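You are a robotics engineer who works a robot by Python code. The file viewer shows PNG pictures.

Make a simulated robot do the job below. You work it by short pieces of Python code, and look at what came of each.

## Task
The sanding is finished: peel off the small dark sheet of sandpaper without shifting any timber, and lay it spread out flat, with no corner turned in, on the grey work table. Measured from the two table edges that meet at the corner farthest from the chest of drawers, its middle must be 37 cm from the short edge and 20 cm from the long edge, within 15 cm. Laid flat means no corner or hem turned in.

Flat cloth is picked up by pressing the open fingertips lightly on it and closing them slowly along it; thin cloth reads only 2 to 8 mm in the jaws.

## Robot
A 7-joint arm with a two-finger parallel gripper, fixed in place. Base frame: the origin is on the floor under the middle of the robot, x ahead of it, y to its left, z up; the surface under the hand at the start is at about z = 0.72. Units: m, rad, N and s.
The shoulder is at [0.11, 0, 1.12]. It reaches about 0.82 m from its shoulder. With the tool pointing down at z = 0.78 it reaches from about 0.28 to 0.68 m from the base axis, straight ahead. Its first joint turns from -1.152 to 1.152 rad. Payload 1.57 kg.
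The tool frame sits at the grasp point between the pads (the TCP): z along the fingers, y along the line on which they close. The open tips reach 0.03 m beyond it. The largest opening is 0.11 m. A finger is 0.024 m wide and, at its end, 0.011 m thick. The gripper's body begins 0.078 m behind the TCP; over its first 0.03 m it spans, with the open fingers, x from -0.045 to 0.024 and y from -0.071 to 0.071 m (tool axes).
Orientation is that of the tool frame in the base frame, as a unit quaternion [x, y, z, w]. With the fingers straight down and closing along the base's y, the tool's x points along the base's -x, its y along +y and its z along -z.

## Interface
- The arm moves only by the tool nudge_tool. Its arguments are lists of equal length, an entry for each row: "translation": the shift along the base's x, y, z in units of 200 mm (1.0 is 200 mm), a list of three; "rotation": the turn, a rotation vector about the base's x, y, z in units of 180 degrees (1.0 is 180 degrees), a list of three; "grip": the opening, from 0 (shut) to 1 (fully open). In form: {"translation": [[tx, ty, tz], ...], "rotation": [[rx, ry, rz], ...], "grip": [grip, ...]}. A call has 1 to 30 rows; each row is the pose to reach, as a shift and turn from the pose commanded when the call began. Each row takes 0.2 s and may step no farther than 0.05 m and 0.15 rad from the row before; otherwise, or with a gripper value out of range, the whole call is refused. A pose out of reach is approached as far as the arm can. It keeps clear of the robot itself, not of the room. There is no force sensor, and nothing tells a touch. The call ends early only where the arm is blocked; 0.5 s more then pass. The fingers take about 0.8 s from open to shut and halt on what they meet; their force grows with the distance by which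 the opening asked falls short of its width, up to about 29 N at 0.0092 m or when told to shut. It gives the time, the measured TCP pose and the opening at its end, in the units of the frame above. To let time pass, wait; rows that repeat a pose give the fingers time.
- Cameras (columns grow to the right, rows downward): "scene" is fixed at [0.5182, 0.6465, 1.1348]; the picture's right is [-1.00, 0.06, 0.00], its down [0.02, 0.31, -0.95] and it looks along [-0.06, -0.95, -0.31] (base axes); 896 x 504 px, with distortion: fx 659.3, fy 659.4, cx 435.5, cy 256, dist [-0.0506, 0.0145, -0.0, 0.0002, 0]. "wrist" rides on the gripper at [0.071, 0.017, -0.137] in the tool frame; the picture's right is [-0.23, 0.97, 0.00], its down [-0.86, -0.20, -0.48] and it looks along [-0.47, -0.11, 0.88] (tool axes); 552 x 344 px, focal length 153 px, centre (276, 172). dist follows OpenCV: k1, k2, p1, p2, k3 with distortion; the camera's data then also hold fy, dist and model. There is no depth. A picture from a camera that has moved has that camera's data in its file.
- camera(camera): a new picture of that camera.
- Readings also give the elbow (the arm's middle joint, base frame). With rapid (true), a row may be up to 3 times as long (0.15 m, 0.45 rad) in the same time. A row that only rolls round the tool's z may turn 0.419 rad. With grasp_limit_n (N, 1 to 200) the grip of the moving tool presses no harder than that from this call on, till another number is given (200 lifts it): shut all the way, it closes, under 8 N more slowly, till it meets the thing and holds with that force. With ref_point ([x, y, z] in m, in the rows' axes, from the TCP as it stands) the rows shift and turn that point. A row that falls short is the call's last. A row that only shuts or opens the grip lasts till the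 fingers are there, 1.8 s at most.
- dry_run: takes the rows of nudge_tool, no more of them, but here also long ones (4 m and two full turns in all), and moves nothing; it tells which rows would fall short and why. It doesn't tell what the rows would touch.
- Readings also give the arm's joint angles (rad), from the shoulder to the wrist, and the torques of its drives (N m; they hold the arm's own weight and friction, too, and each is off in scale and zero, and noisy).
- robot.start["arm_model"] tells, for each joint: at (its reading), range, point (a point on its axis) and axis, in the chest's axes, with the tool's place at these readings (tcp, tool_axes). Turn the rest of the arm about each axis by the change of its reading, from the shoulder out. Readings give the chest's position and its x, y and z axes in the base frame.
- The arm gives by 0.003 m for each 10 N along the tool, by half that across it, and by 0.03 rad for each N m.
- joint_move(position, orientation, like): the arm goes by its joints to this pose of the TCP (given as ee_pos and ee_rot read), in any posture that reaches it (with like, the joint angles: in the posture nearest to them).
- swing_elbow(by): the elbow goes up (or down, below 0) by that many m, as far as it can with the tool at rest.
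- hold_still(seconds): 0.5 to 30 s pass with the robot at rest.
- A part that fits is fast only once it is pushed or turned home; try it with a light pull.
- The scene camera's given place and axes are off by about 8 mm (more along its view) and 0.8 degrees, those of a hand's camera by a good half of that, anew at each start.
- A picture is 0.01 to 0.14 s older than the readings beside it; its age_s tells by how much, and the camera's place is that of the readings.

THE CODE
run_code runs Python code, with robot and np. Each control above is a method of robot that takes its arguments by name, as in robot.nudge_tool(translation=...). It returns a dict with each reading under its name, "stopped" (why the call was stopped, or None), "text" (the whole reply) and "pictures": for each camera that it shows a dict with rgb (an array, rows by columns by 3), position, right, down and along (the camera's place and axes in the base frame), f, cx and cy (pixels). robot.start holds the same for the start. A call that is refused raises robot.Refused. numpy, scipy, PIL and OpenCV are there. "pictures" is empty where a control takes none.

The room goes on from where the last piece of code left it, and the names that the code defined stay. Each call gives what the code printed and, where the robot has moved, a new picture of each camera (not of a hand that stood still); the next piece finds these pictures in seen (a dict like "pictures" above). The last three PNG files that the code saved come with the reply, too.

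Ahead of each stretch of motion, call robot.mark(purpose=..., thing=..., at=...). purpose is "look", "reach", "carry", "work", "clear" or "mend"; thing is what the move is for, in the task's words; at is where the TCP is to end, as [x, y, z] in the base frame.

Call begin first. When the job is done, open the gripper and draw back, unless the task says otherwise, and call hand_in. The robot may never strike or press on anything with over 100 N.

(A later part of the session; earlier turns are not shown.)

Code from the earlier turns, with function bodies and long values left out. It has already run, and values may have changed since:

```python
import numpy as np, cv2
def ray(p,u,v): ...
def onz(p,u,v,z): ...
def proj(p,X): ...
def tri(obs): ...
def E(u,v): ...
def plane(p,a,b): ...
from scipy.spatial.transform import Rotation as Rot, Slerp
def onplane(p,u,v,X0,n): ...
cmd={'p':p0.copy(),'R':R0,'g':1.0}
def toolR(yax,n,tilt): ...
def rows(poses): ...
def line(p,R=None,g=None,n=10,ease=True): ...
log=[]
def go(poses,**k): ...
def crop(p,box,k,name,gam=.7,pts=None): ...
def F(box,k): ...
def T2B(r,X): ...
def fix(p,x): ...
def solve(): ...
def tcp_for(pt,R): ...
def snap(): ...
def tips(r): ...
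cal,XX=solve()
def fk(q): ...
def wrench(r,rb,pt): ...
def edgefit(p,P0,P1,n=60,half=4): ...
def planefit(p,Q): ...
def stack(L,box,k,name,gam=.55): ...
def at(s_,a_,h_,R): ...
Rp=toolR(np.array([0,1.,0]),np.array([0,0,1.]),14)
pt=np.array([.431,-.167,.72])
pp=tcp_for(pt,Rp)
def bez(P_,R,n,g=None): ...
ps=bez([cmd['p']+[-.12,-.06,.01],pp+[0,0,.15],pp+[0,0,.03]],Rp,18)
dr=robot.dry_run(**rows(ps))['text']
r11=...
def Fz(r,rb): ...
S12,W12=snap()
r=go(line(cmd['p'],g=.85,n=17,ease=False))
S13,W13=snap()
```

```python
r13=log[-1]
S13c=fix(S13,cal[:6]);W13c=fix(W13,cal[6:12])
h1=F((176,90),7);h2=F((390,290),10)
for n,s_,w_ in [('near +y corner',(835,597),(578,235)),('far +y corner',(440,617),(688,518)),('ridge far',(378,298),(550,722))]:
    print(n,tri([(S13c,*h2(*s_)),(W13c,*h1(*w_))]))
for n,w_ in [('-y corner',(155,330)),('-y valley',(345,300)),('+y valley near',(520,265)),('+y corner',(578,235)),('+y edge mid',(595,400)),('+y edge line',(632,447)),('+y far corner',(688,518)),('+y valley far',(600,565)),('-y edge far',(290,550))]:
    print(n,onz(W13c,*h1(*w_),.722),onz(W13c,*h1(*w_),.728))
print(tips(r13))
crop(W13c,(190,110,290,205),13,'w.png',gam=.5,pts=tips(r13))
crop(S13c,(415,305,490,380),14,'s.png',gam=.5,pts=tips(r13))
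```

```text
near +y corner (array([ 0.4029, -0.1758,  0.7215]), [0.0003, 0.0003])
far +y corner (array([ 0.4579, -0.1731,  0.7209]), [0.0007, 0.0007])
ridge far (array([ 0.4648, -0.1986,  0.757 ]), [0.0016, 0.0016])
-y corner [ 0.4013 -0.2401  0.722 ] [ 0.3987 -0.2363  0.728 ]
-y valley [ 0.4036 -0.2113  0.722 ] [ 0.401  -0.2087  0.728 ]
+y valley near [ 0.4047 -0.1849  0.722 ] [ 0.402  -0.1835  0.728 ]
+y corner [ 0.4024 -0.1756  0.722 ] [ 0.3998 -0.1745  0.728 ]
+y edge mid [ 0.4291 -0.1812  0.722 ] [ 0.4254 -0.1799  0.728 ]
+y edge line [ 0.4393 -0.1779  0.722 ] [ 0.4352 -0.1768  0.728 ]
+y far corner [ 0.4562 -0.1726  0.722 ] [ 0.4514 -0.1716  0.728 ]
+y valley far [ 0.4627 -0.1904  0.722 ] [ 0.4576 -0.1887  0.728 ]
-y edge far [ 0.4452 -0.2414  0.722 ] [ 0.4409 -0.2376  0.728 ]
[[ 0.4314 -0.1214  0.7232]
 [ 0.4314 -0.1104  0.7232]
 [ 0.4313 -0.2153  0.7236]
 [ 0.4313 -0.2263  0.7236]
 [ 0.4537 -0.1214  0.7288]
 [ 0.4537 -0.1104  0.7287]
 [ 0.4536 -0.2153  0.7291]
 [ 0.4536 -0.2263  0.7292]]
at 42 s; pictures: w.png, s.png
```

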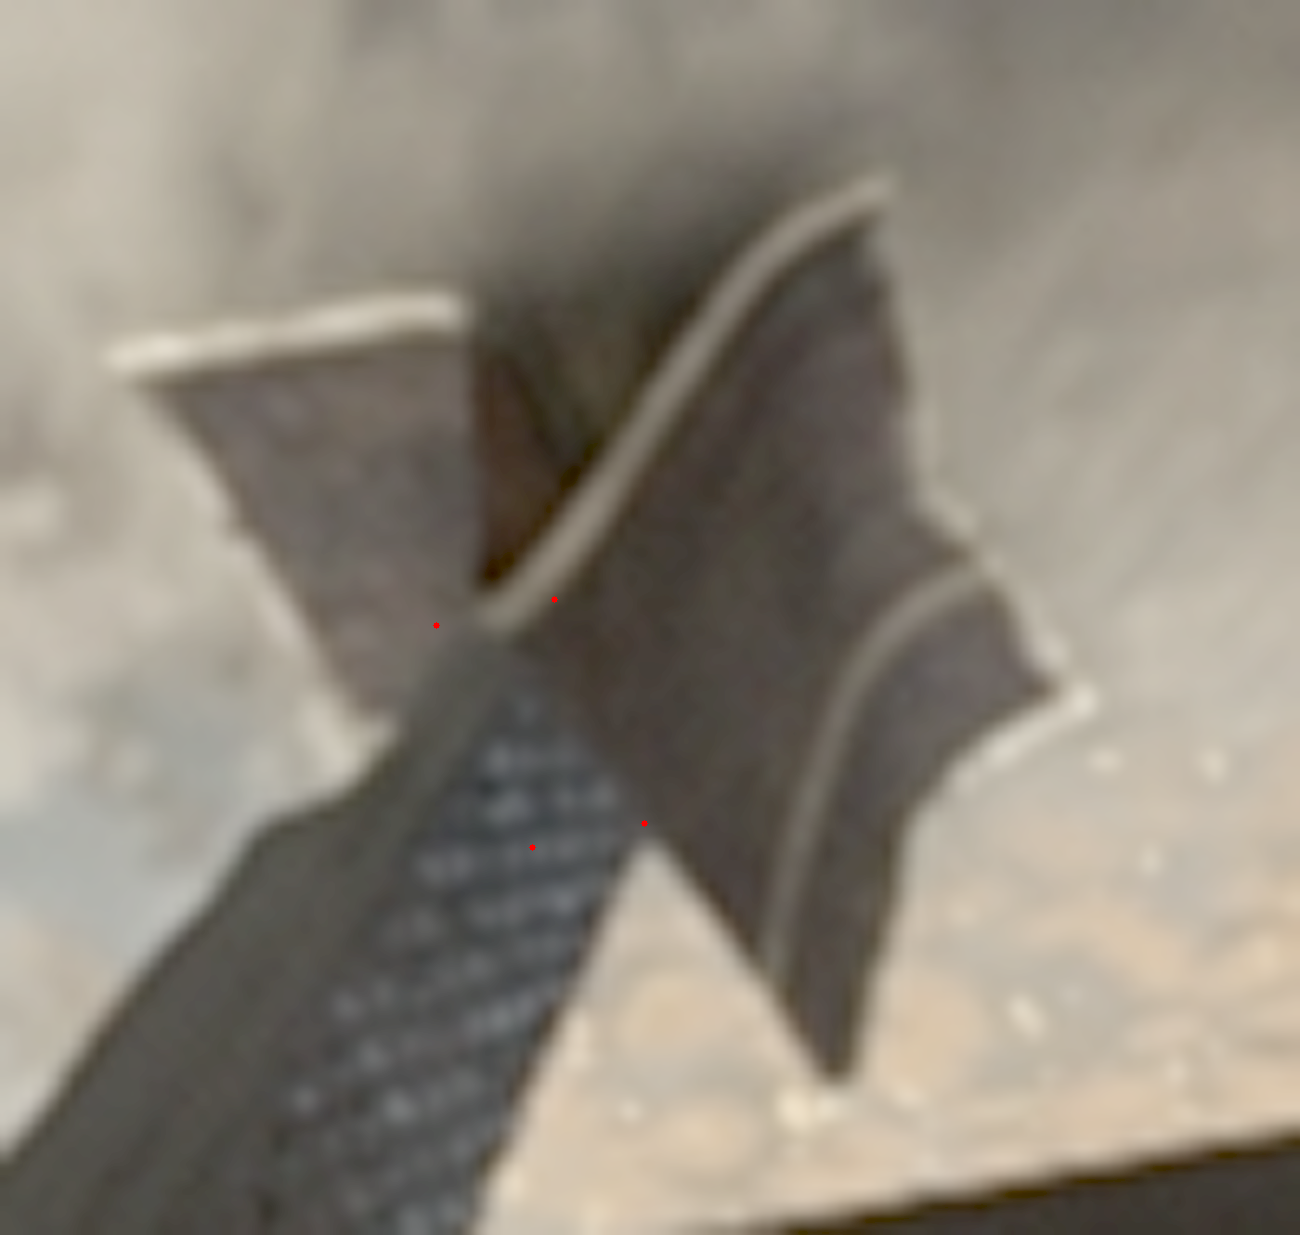

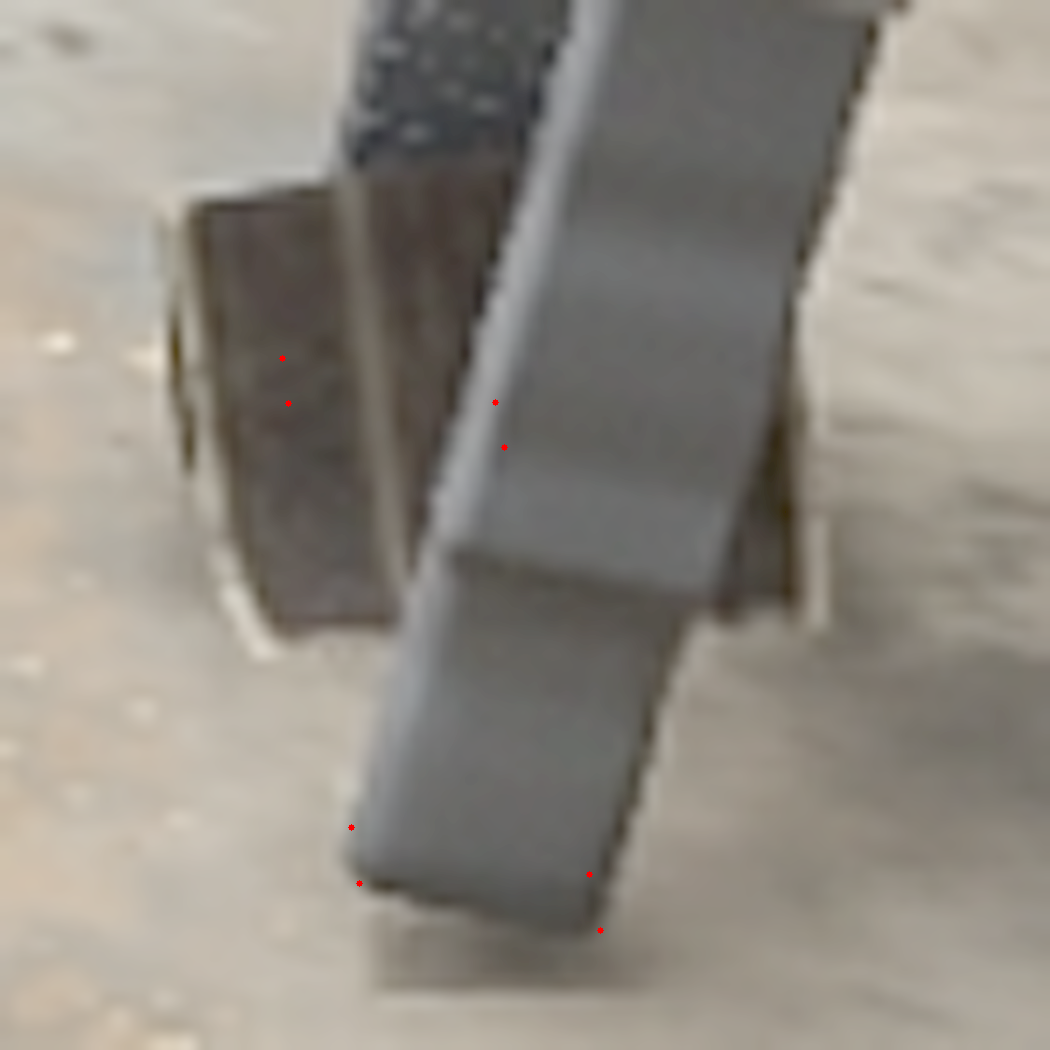

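```python
Rv=Rot.from_quat([0,1,0,0])
def tc(x,y,z,R=Rv): return np.array([x,y,z])-R.apply([0,0,.03])
robot.mark(purpose='mend',thing='small dark sheet of sandpaper',at=[.436,-.2012,.75])
Rs=Slerp([0,1],Rot.concatenate([cmd['R'],Rv]))
ps=[]
c0=cmd['p']+cmd['R'].apply([0,0,.03]);g0=cmd['g']
for s_,z_ in [(0,.731),(.08,.734),(.25,.734),(.45,.733),(.65,.733),(.83,.732),(.95,.731),(1,.731),(1,.729)]:
    R_=Rs(s_);ps.append((tc(c0[0]+(.436-c0[0])*s_,c0[1]+(-.2012-c0[1])*s_,z_,R_),R_,g0+(.243-g0)*s_))
r14=go(ps)
S14,W14=snap()
crop(W14,(216,105,336,205),11,'w.png',gam=.5)
crop(S14,(415,305,490,380),14,'s.png',gam=.5)
```

```text
stop None pos [0.4351, -0.2026, 0.7583] err [-0.0009 -0.0014 -0.0007] rerr [ 0.    -0.002  0.   ] gap 0.0542 
  tq [-0.34, -10.94, -0.44, -1.22, -0.02, 0.16, 0.09] q [0.435, 1.152, 0.0, 1.843, -0.005, 0.147, -0.429]
at 45 s; pictures: scene, wrist, w.png, s.png
```

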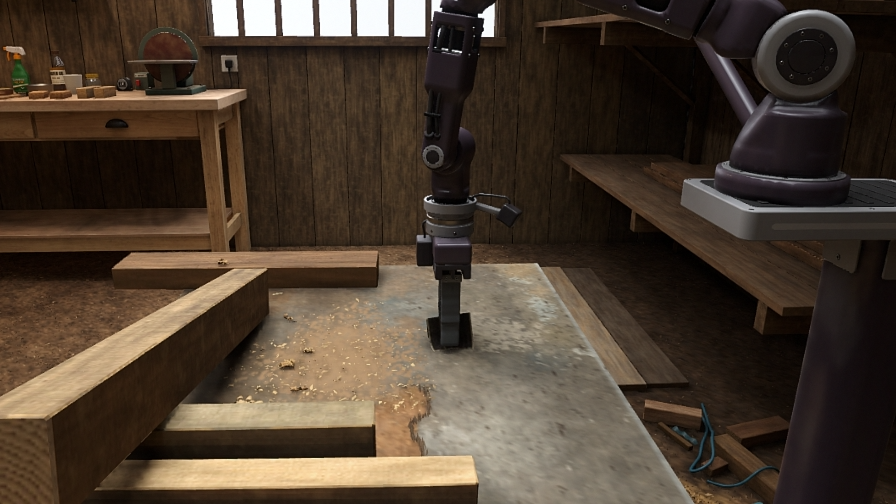

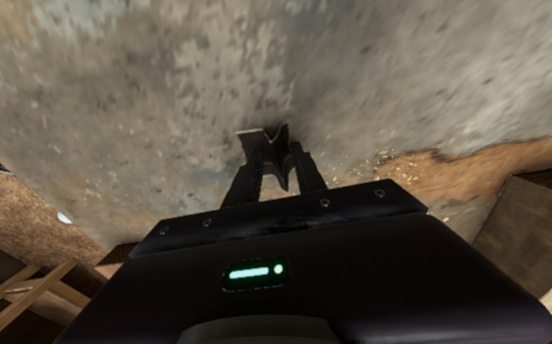

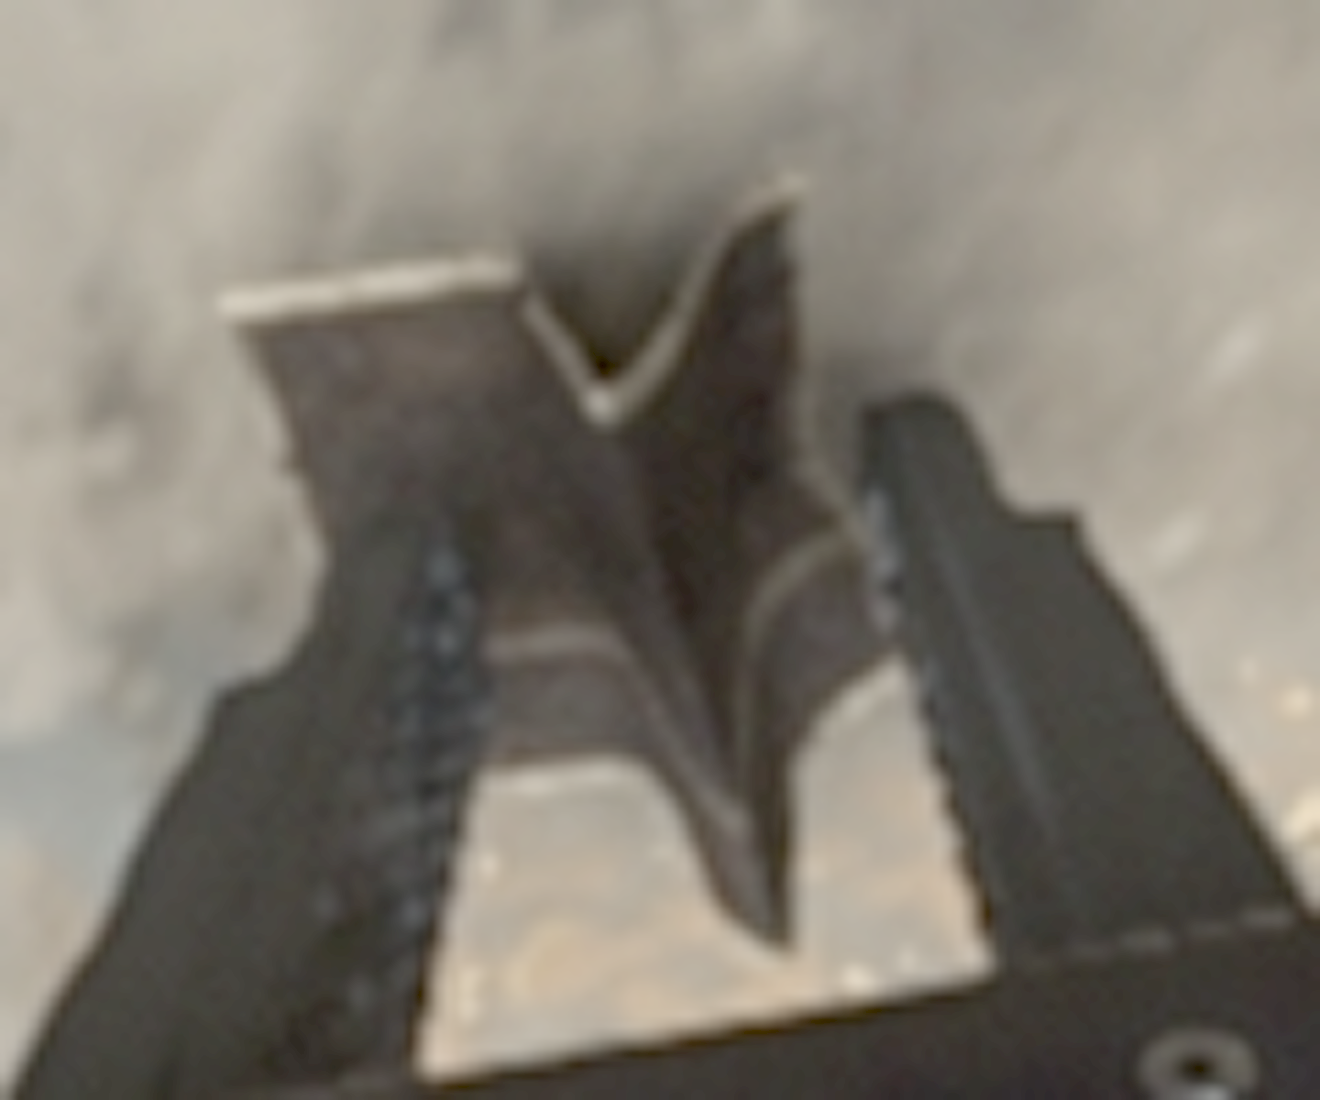

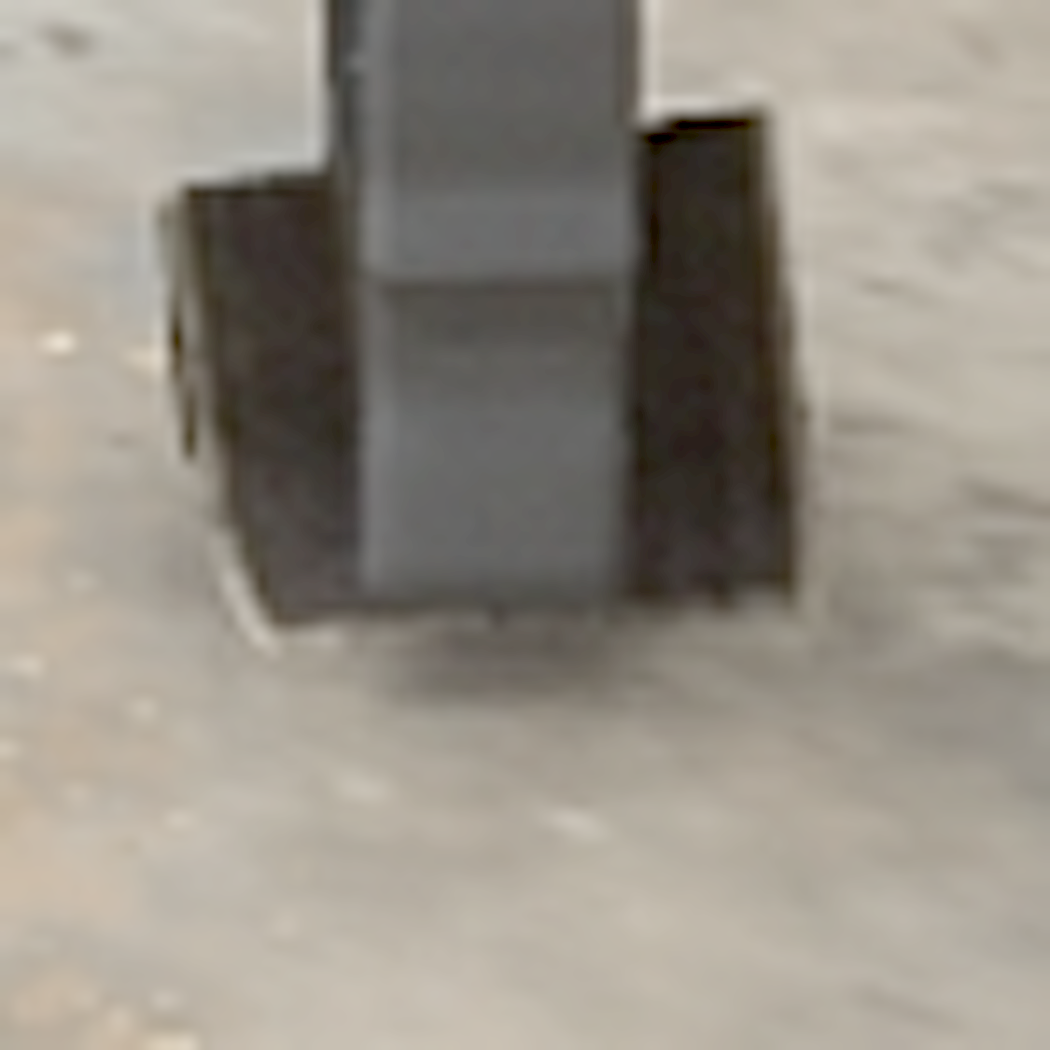

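```python
rc=robot.camera(camera='wrist');print(rc['text'])
S14,W14=snap()
crop(W14,(216,105,336,205),11,'w.png',gam=.5)
crop(S14,(415,305,490,380),14,'s.png',gam=.5)
```

```text
taken
at 45 s; pictures: w.png, s.png
```

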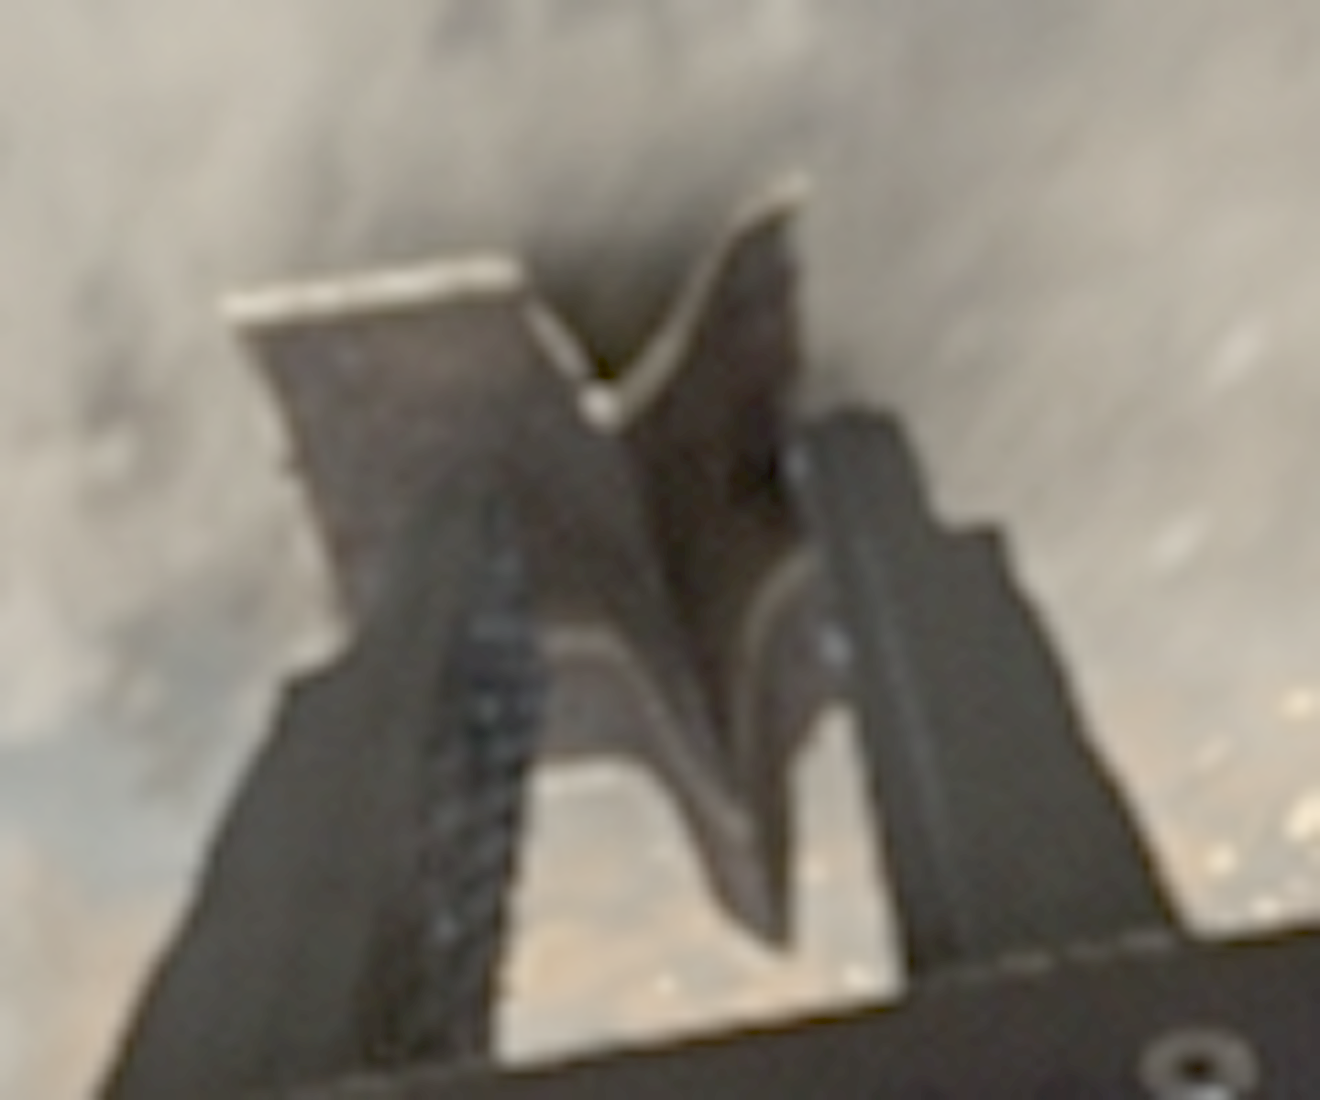

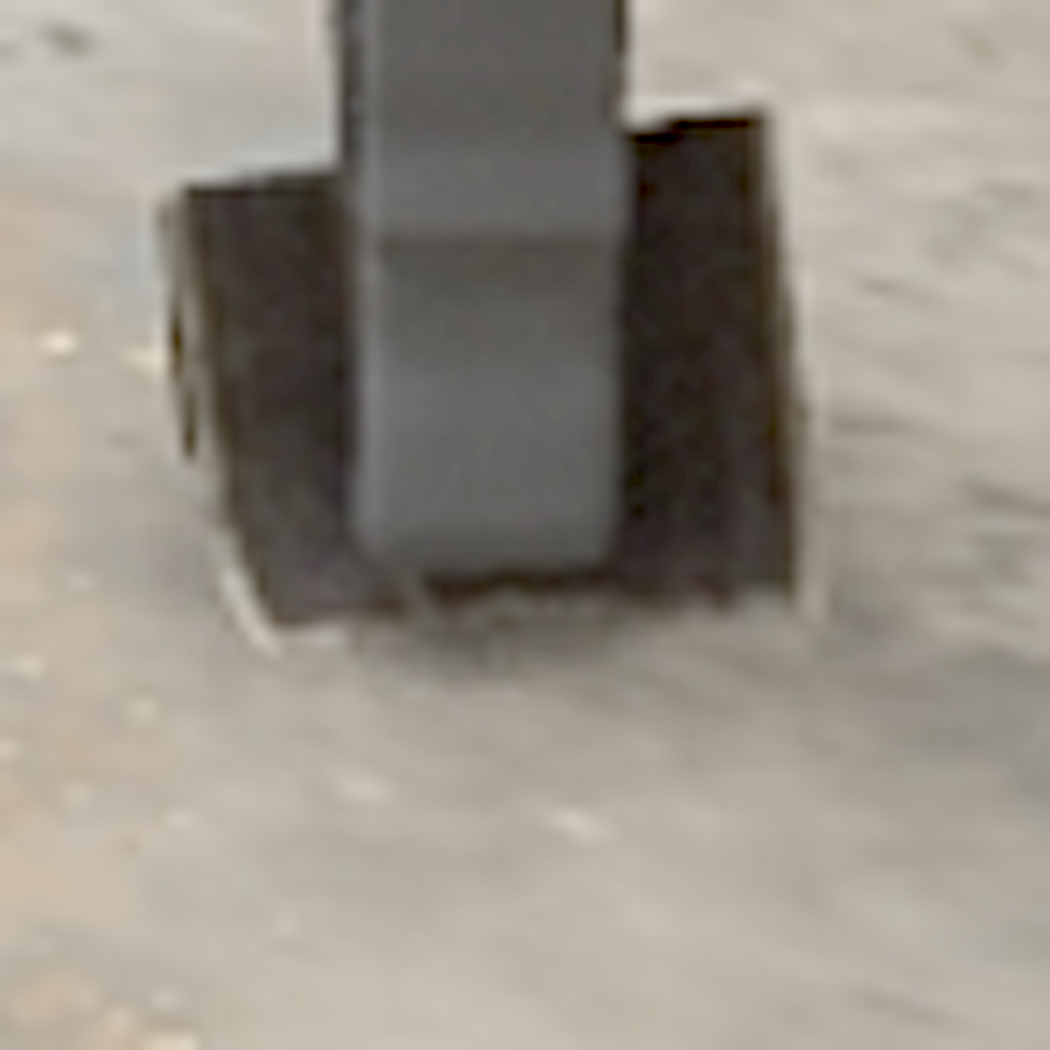

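```python
r15=robot.hold_still(seconds=.6);print(r15['finger_gap'],r15['ee_pos'],r15['joint torques'])
S15,W15=snap()
crop(W15,(216,105,336,205),11,'w.png',gam=.5)
crop(S15,(415,305,490,380),14,'s.png',gam=.5)
W15c=fix(W15,cal[6:12]);h3=F((216,105),11)
for n,w_ in [('-y corner',(218,300)),('-y valley',(520,262)),('+y corner',(808,180)),('+y edge mid',(805,470)),('+y line',(845,540))]:
    print(n,onz(W15c,*h3(*w_),.722))
print(tips(r15))
```

```text
0.0268 [0.4352, -0.2026, 0.7584] [0.09, -10.48, -0.21, -1.37, -0.12, 0.14, 0.06]
-y corner [ 0.4007 -0.2395  0.722 ]
-y valley [ 0.4039 -0.2092  0.722 ]
+y corner [ 0.4027 -0.1802  0.722 ]
+y edge mid [ 0.4313 -0.186   0.722 ]
+y line [ 0.4399 -0.1833  0.722 ]
[[ 0.4238 -0.1892  0.7284]
 [ 0.4238 -0.1782  0.7284]
 [ 0.4238 -0.216   0.7284]
 [ 0.4238 -0.227   0.7284]
 [ 0.4468 -0.1892  0.7284]
 [ 0.4468 -0.1782  0.7284]
 [ 0.4468 -0.216   0.7284]
 [ 0.4468 -0.227   0.7284]]
at 46 s; pictures: scene, wrist, w.png, s.png
```

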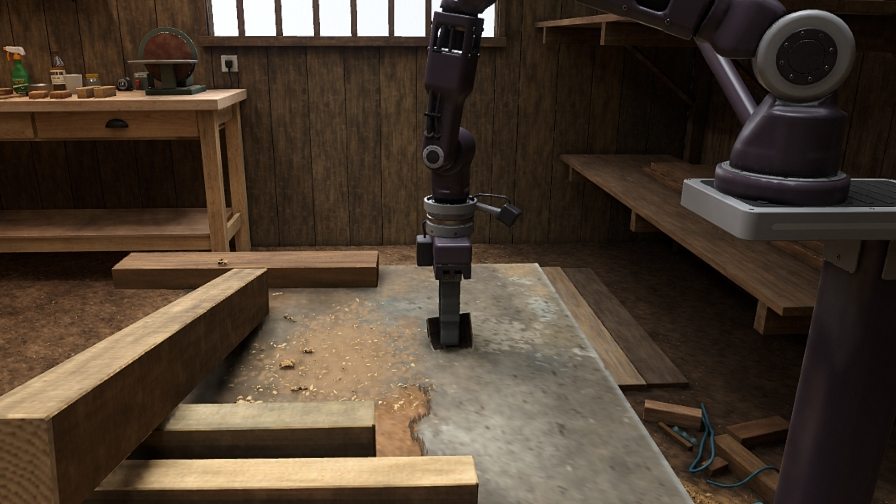

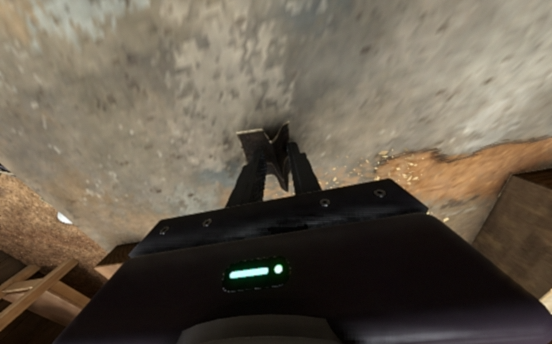

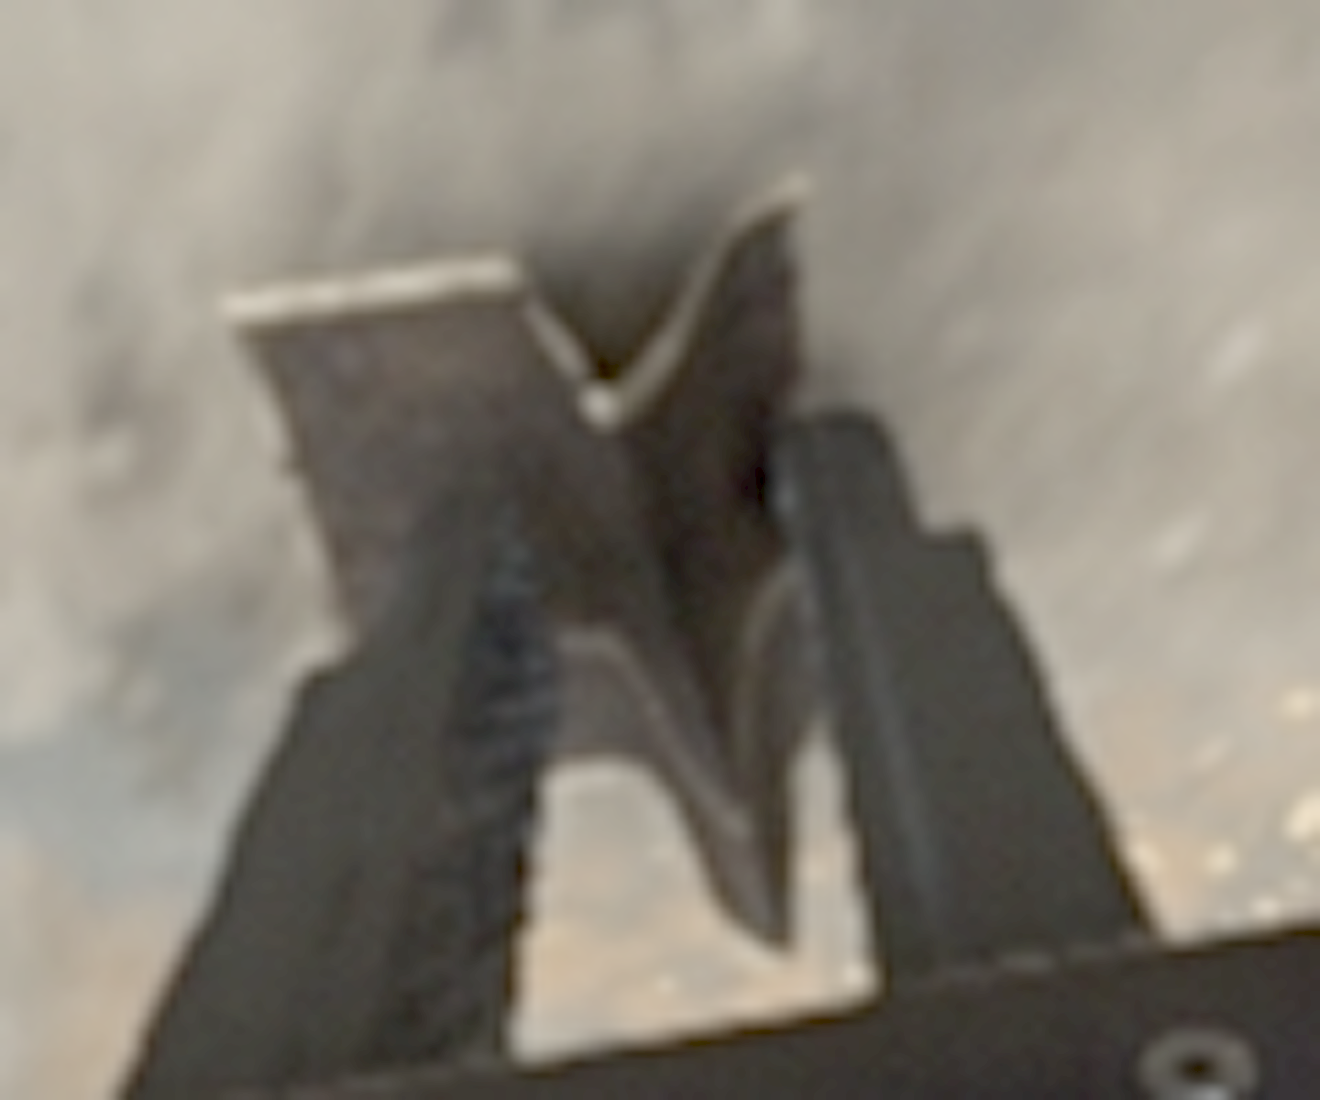

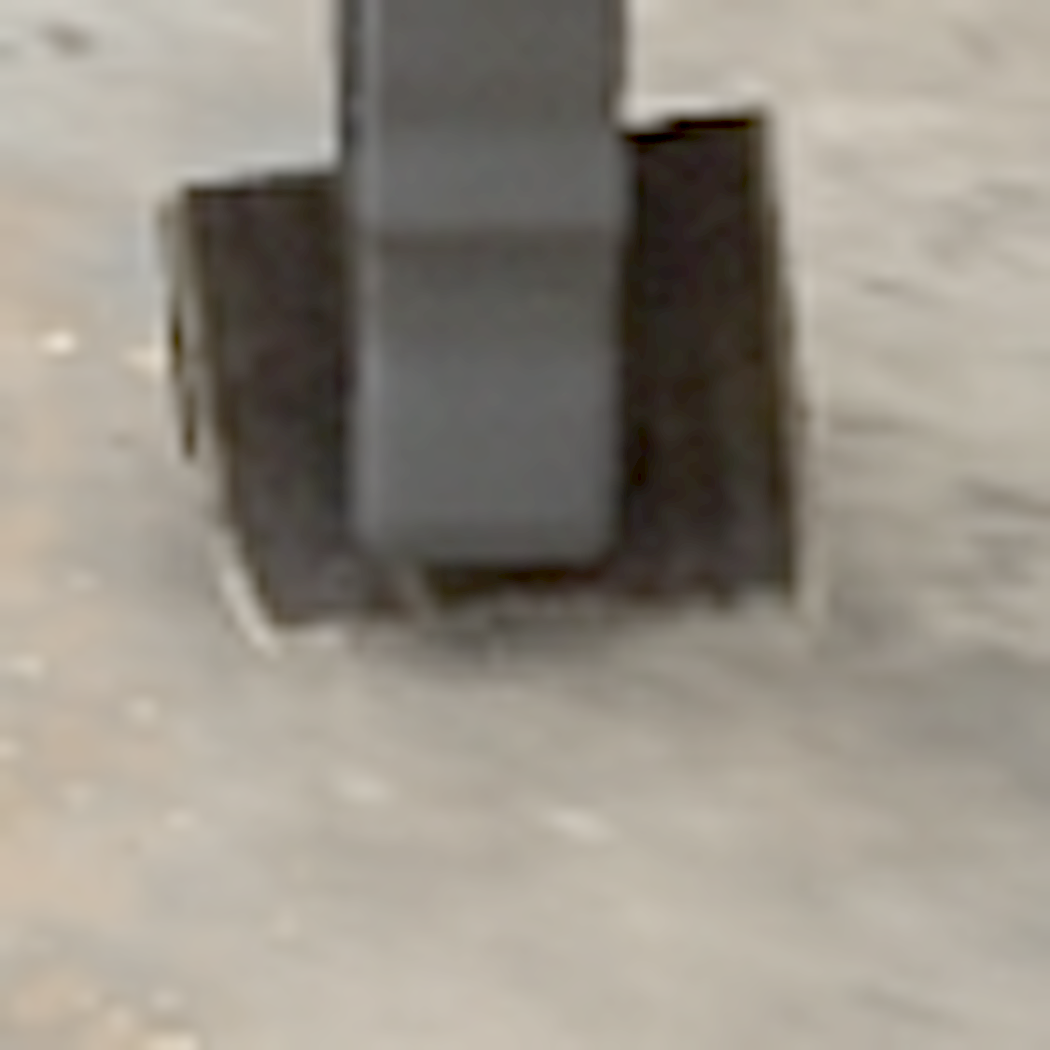

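```python
robot.mark(purpose='mend',thing='small dark sheet of sandpaper',at=[.44,-.204,.75])
ps=[(tc(.438,-.203,.729),Rv,.2),(tc(.44,-.204,.729),Rv,.2),(tc(.44,-.204,.727),Rv,.2),(tc(.44,-.204,.724),Rv,.2),(tc(.44,-.204,.721),Rv,.2)]
r=go(ps,grasp_limit_n=200);print(Fz(r,r15),tips(r)[:4,2])
for i in range(4):
    if Fz(r,r15)[2]>7: break
    r=go(line(cmd['p']-[0,0,.0015],n=1));print(Fz(r,r15),tips(r)[:4,2])
S16,W16=snap()
crop(W16,(216,105,336,205),11,'w.png',gam=.5)
crop(S16,(415,305,490,380),14,'s.png',gam=.5)
```

```text
stop None pos [0.4403, -0.2046, 0.7526] err [ 0.0003 -0.0006  0.0016] rerr [ 0.    -0.002 -0.002] gap 0.0222 
  tq [0.44, -8.36, 0.15, -1.48, -0.14, 0.03, 0.06] q [0.438, 1.171, 0.002, 1.813, -0.01, 0.155, -0.426]
[-0.2266  0.4076  5.914 ] [0.7226 0.7226 0.7226 0.7226]
stop None pos [0.4404, -0.2047, 0.7523] err [ 0.0004 -0.0007  0.0028] rerr [ 0.    -0.002 -0.002] gap 0.0222 
  tq [0.55, -6.3, 0.34, -1.57, -0.14, -0.35, 0.02] q [0.44, 1.173, 0.003, 1.81, -0.01, 0.157, -0.426]
[-1.0818  1.1697 12.6707] [0.7223 0.7223 0.7223 0.7223]
at 48 s; pictures: scene, wrist, w.png, s.png
```

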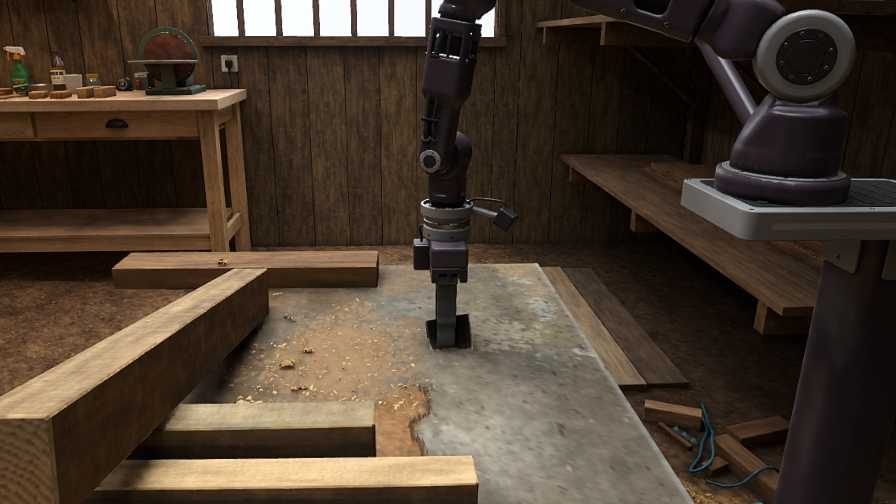

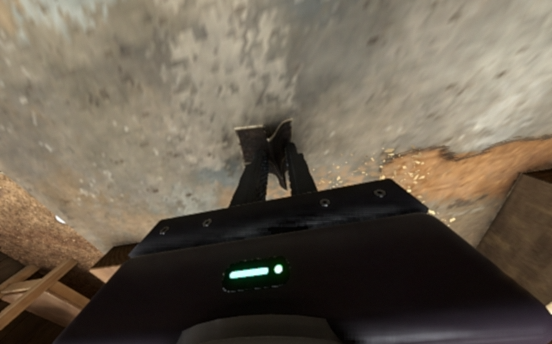

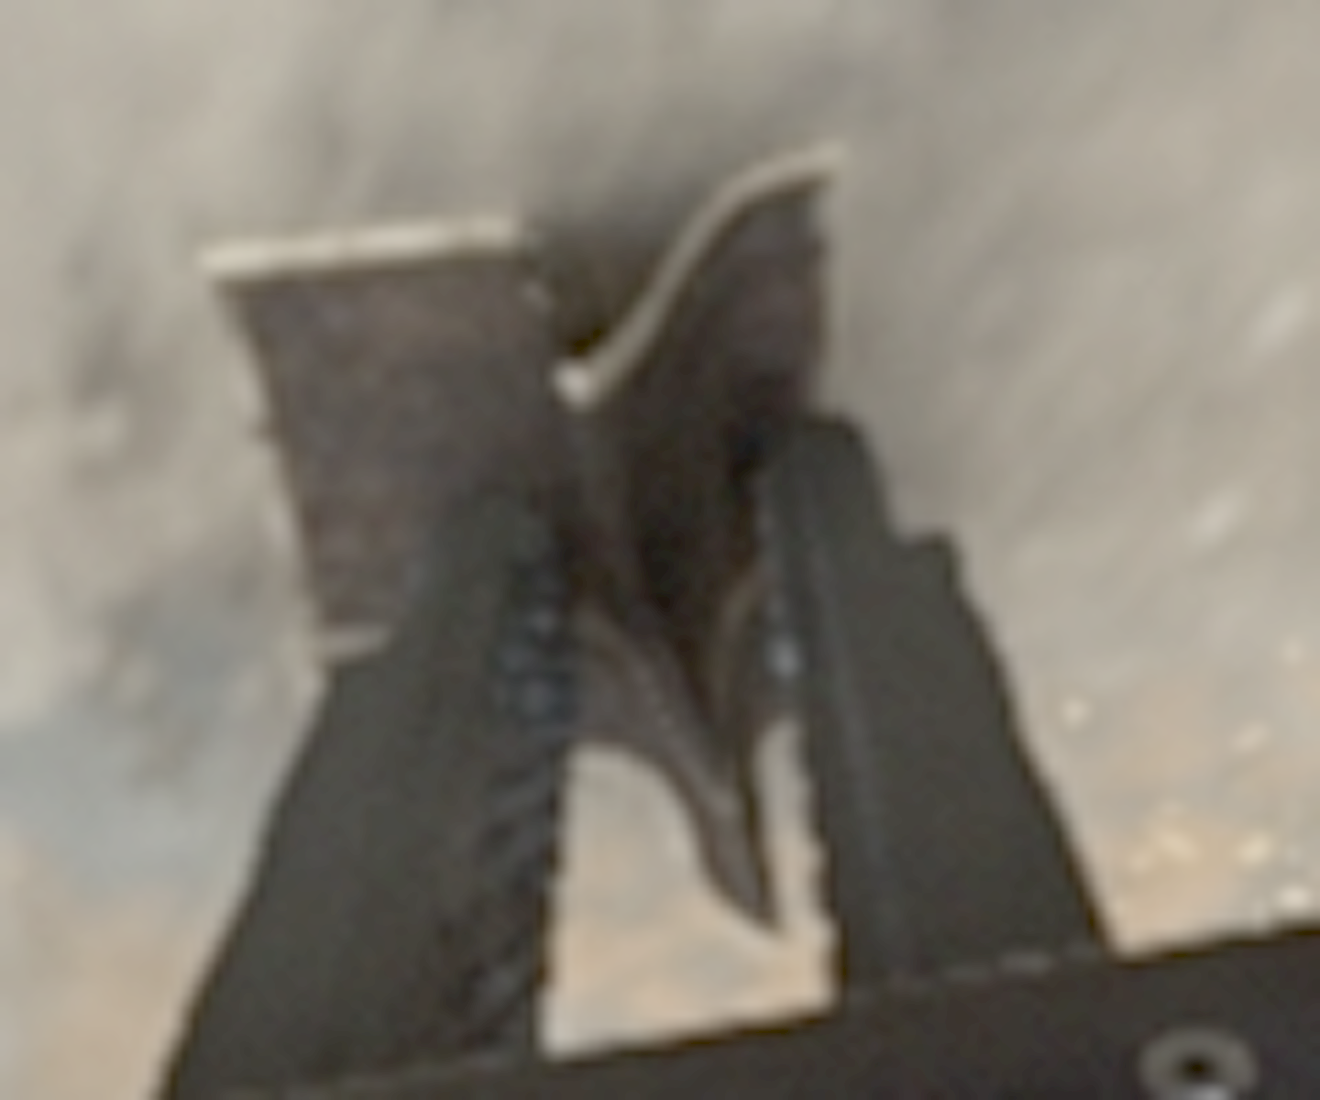

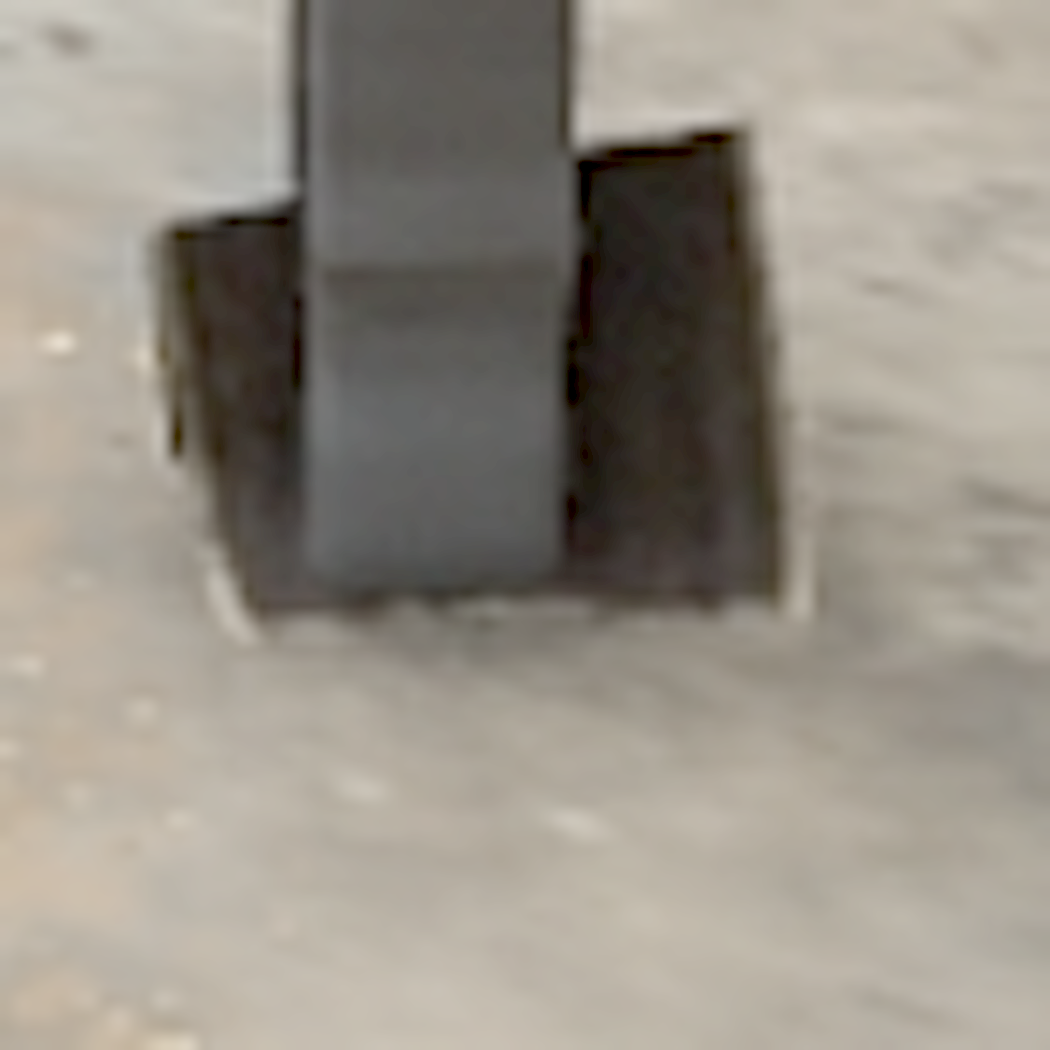

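```python
robot.mark(purpose='work',thing='small dark sheet of sandpaper',at=[.44,-.204,.75])
r=go(line(cmd['p'],g=.70,n=11,ease=False));print(Fz(r,r15),tips(r)[:4,2])
S17,W17=snap()
crop(W17,(186,95,366,205),8,'w.png',gam=.5)
crop(S17,(405,305,500,380),12,'s.png',gam=.5)
```

```text
stop None pos [0.4402, -0.2047, 0.7514] err [ 0.0002 -0.0007  0.0019] rerr [ 0.    -0.004 -0.004] gap 0.0767 
  tq [0.44, -7.98, -0.18, -0.5, -0.06, 0.32, -0.01] q [0.44, 1.176, 0.003, 1.81, -0.01, 0.154, -0.426]
[1.0975 0.1614 5.801 ] [0.7214 0.7214 0.7214 0.7214]
at 61 s; pictures: scene, wrist, w.png, s.png
```

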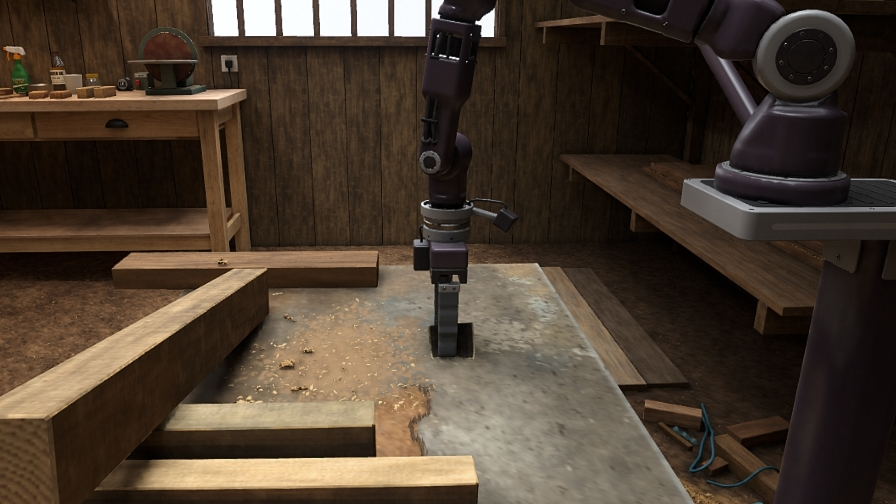

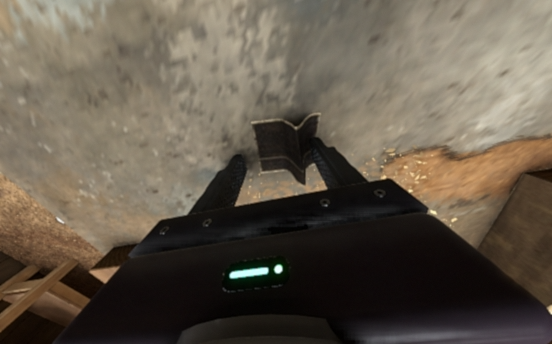

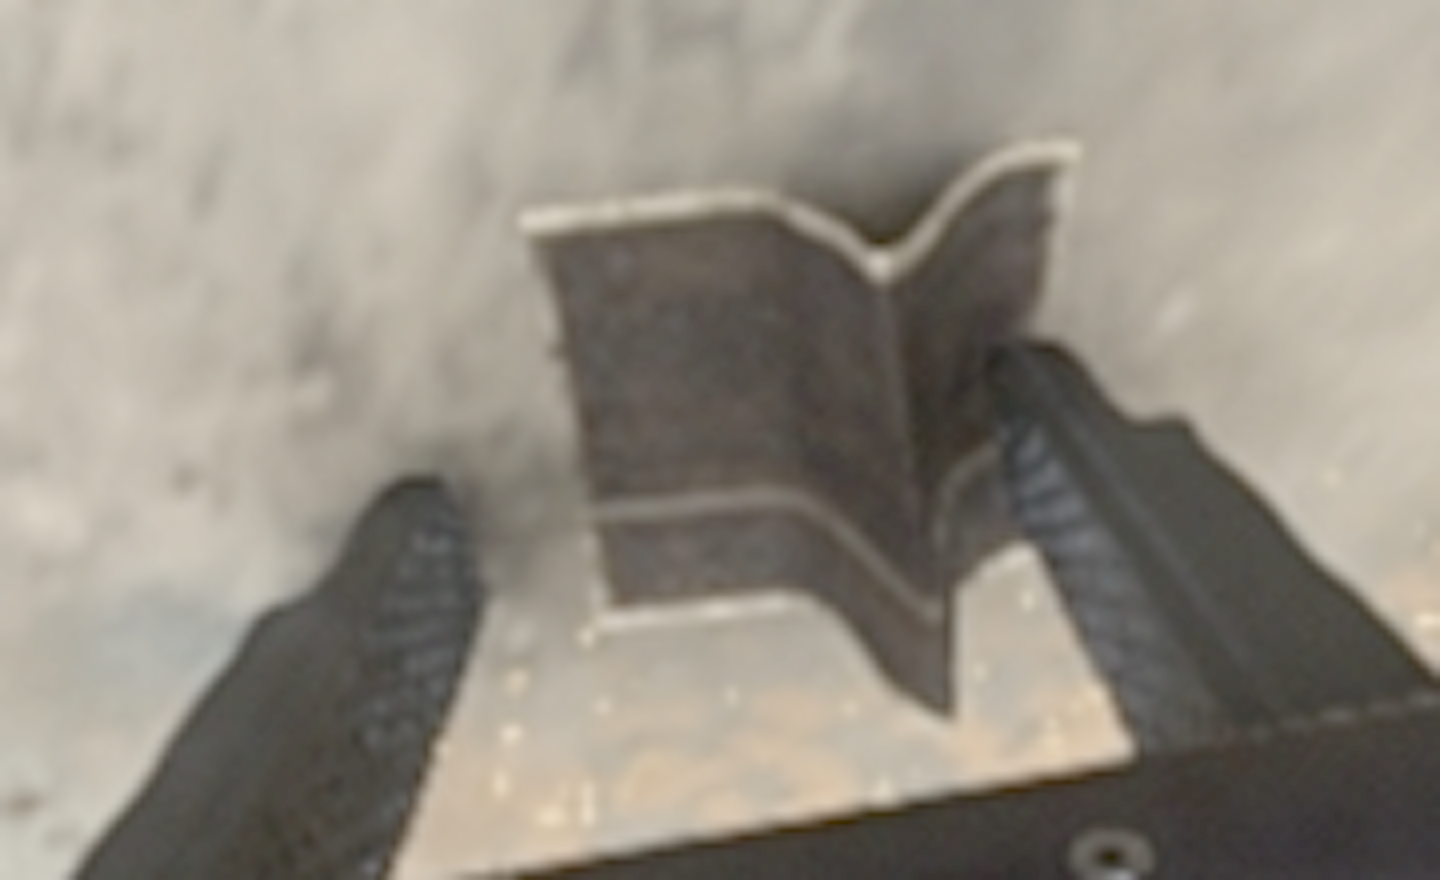

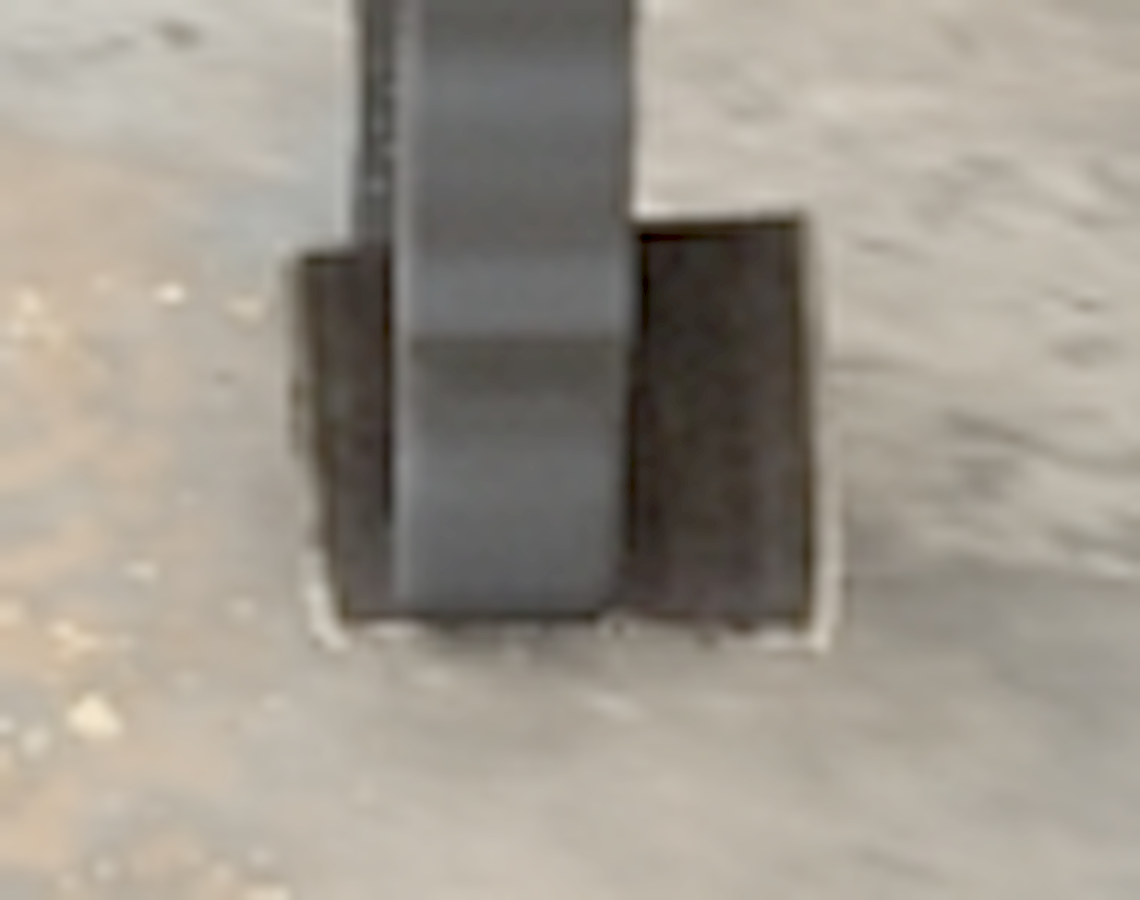

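```python
r17=log[-1]
W17c=fix(W17,cal[6:12]);S17c=fix(S17,cal[:6]);h4=F((186,95),8);h5=F((405,305),12)
for n,w_ in [('-y near corner',(518,220)),('-y far corner',(592,632)),('-y valley near',(765,195)),('-y valley far',(810,598)),('+y valley near',(1000,160)),('+y corner',(1082,145)),('+y edge',(1035,335)),('+y valley far',(965,585))]:
    print(n,onz(W17c,*h4(*w_),.7215))
for n,s_,w_ in [('ridge near',(810,210),(880,265)),('ridge far',(288,255),(947,718)),('+y corner',(828,650),(1082,145))]:
    print(n,tri([(S17c,*h5(*s_)),(W17c,*h4(*w_))]))
print(onz(S17c,*h5(335,645),.7215))
print(tips(r17))
```

```text
-y near corner [ 0.3991 -0.2233  0.7215]
-y far corner [ 0.459  -0.2313  0.7215]
-y valley near [ 0.4035 -0.1922  0.7215]
-y valley far [ 0.4609 -0.1982  0.7215]
+y valley near [ 0.4062 -0.163   0.7215]
+y corner [ 0.4068 -0.1529  0.7215]
+y edge [ 0.4292 -0.1613  0.7215]
+y valley far [ 0.4641 -0.1756  0.7215]
ridge near (array([ 0.4052, -0.1819,  0.7604]), [0.0004, 0.0004])
ridge far (array([ 0.4643, -0.1834,  0.7549]), [0.0007, 0.0007])
+y corner (array([ 0.4063, -0.1523,  0.7193]), [0.001, 0.001])
[ 0.4612 -0.1517  0.7215]
[[ 0.429  -0.1663  0.7214]
 [ 0.429  -0.1553  0.7214]
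 [ 0.4287 -0.243   0.7214]
 [ 0.4286 -0.254   0.7214]
 [ 0.452  -0.1664  0.7214]
 [ 0.452  -0.1554  0.7214]
 [ 0.4517 -0.2431  0.7214]
 [ 0.4516 -0.2541  0.7214]]
at 61 s; pictures: none, as the robot has not moved
```

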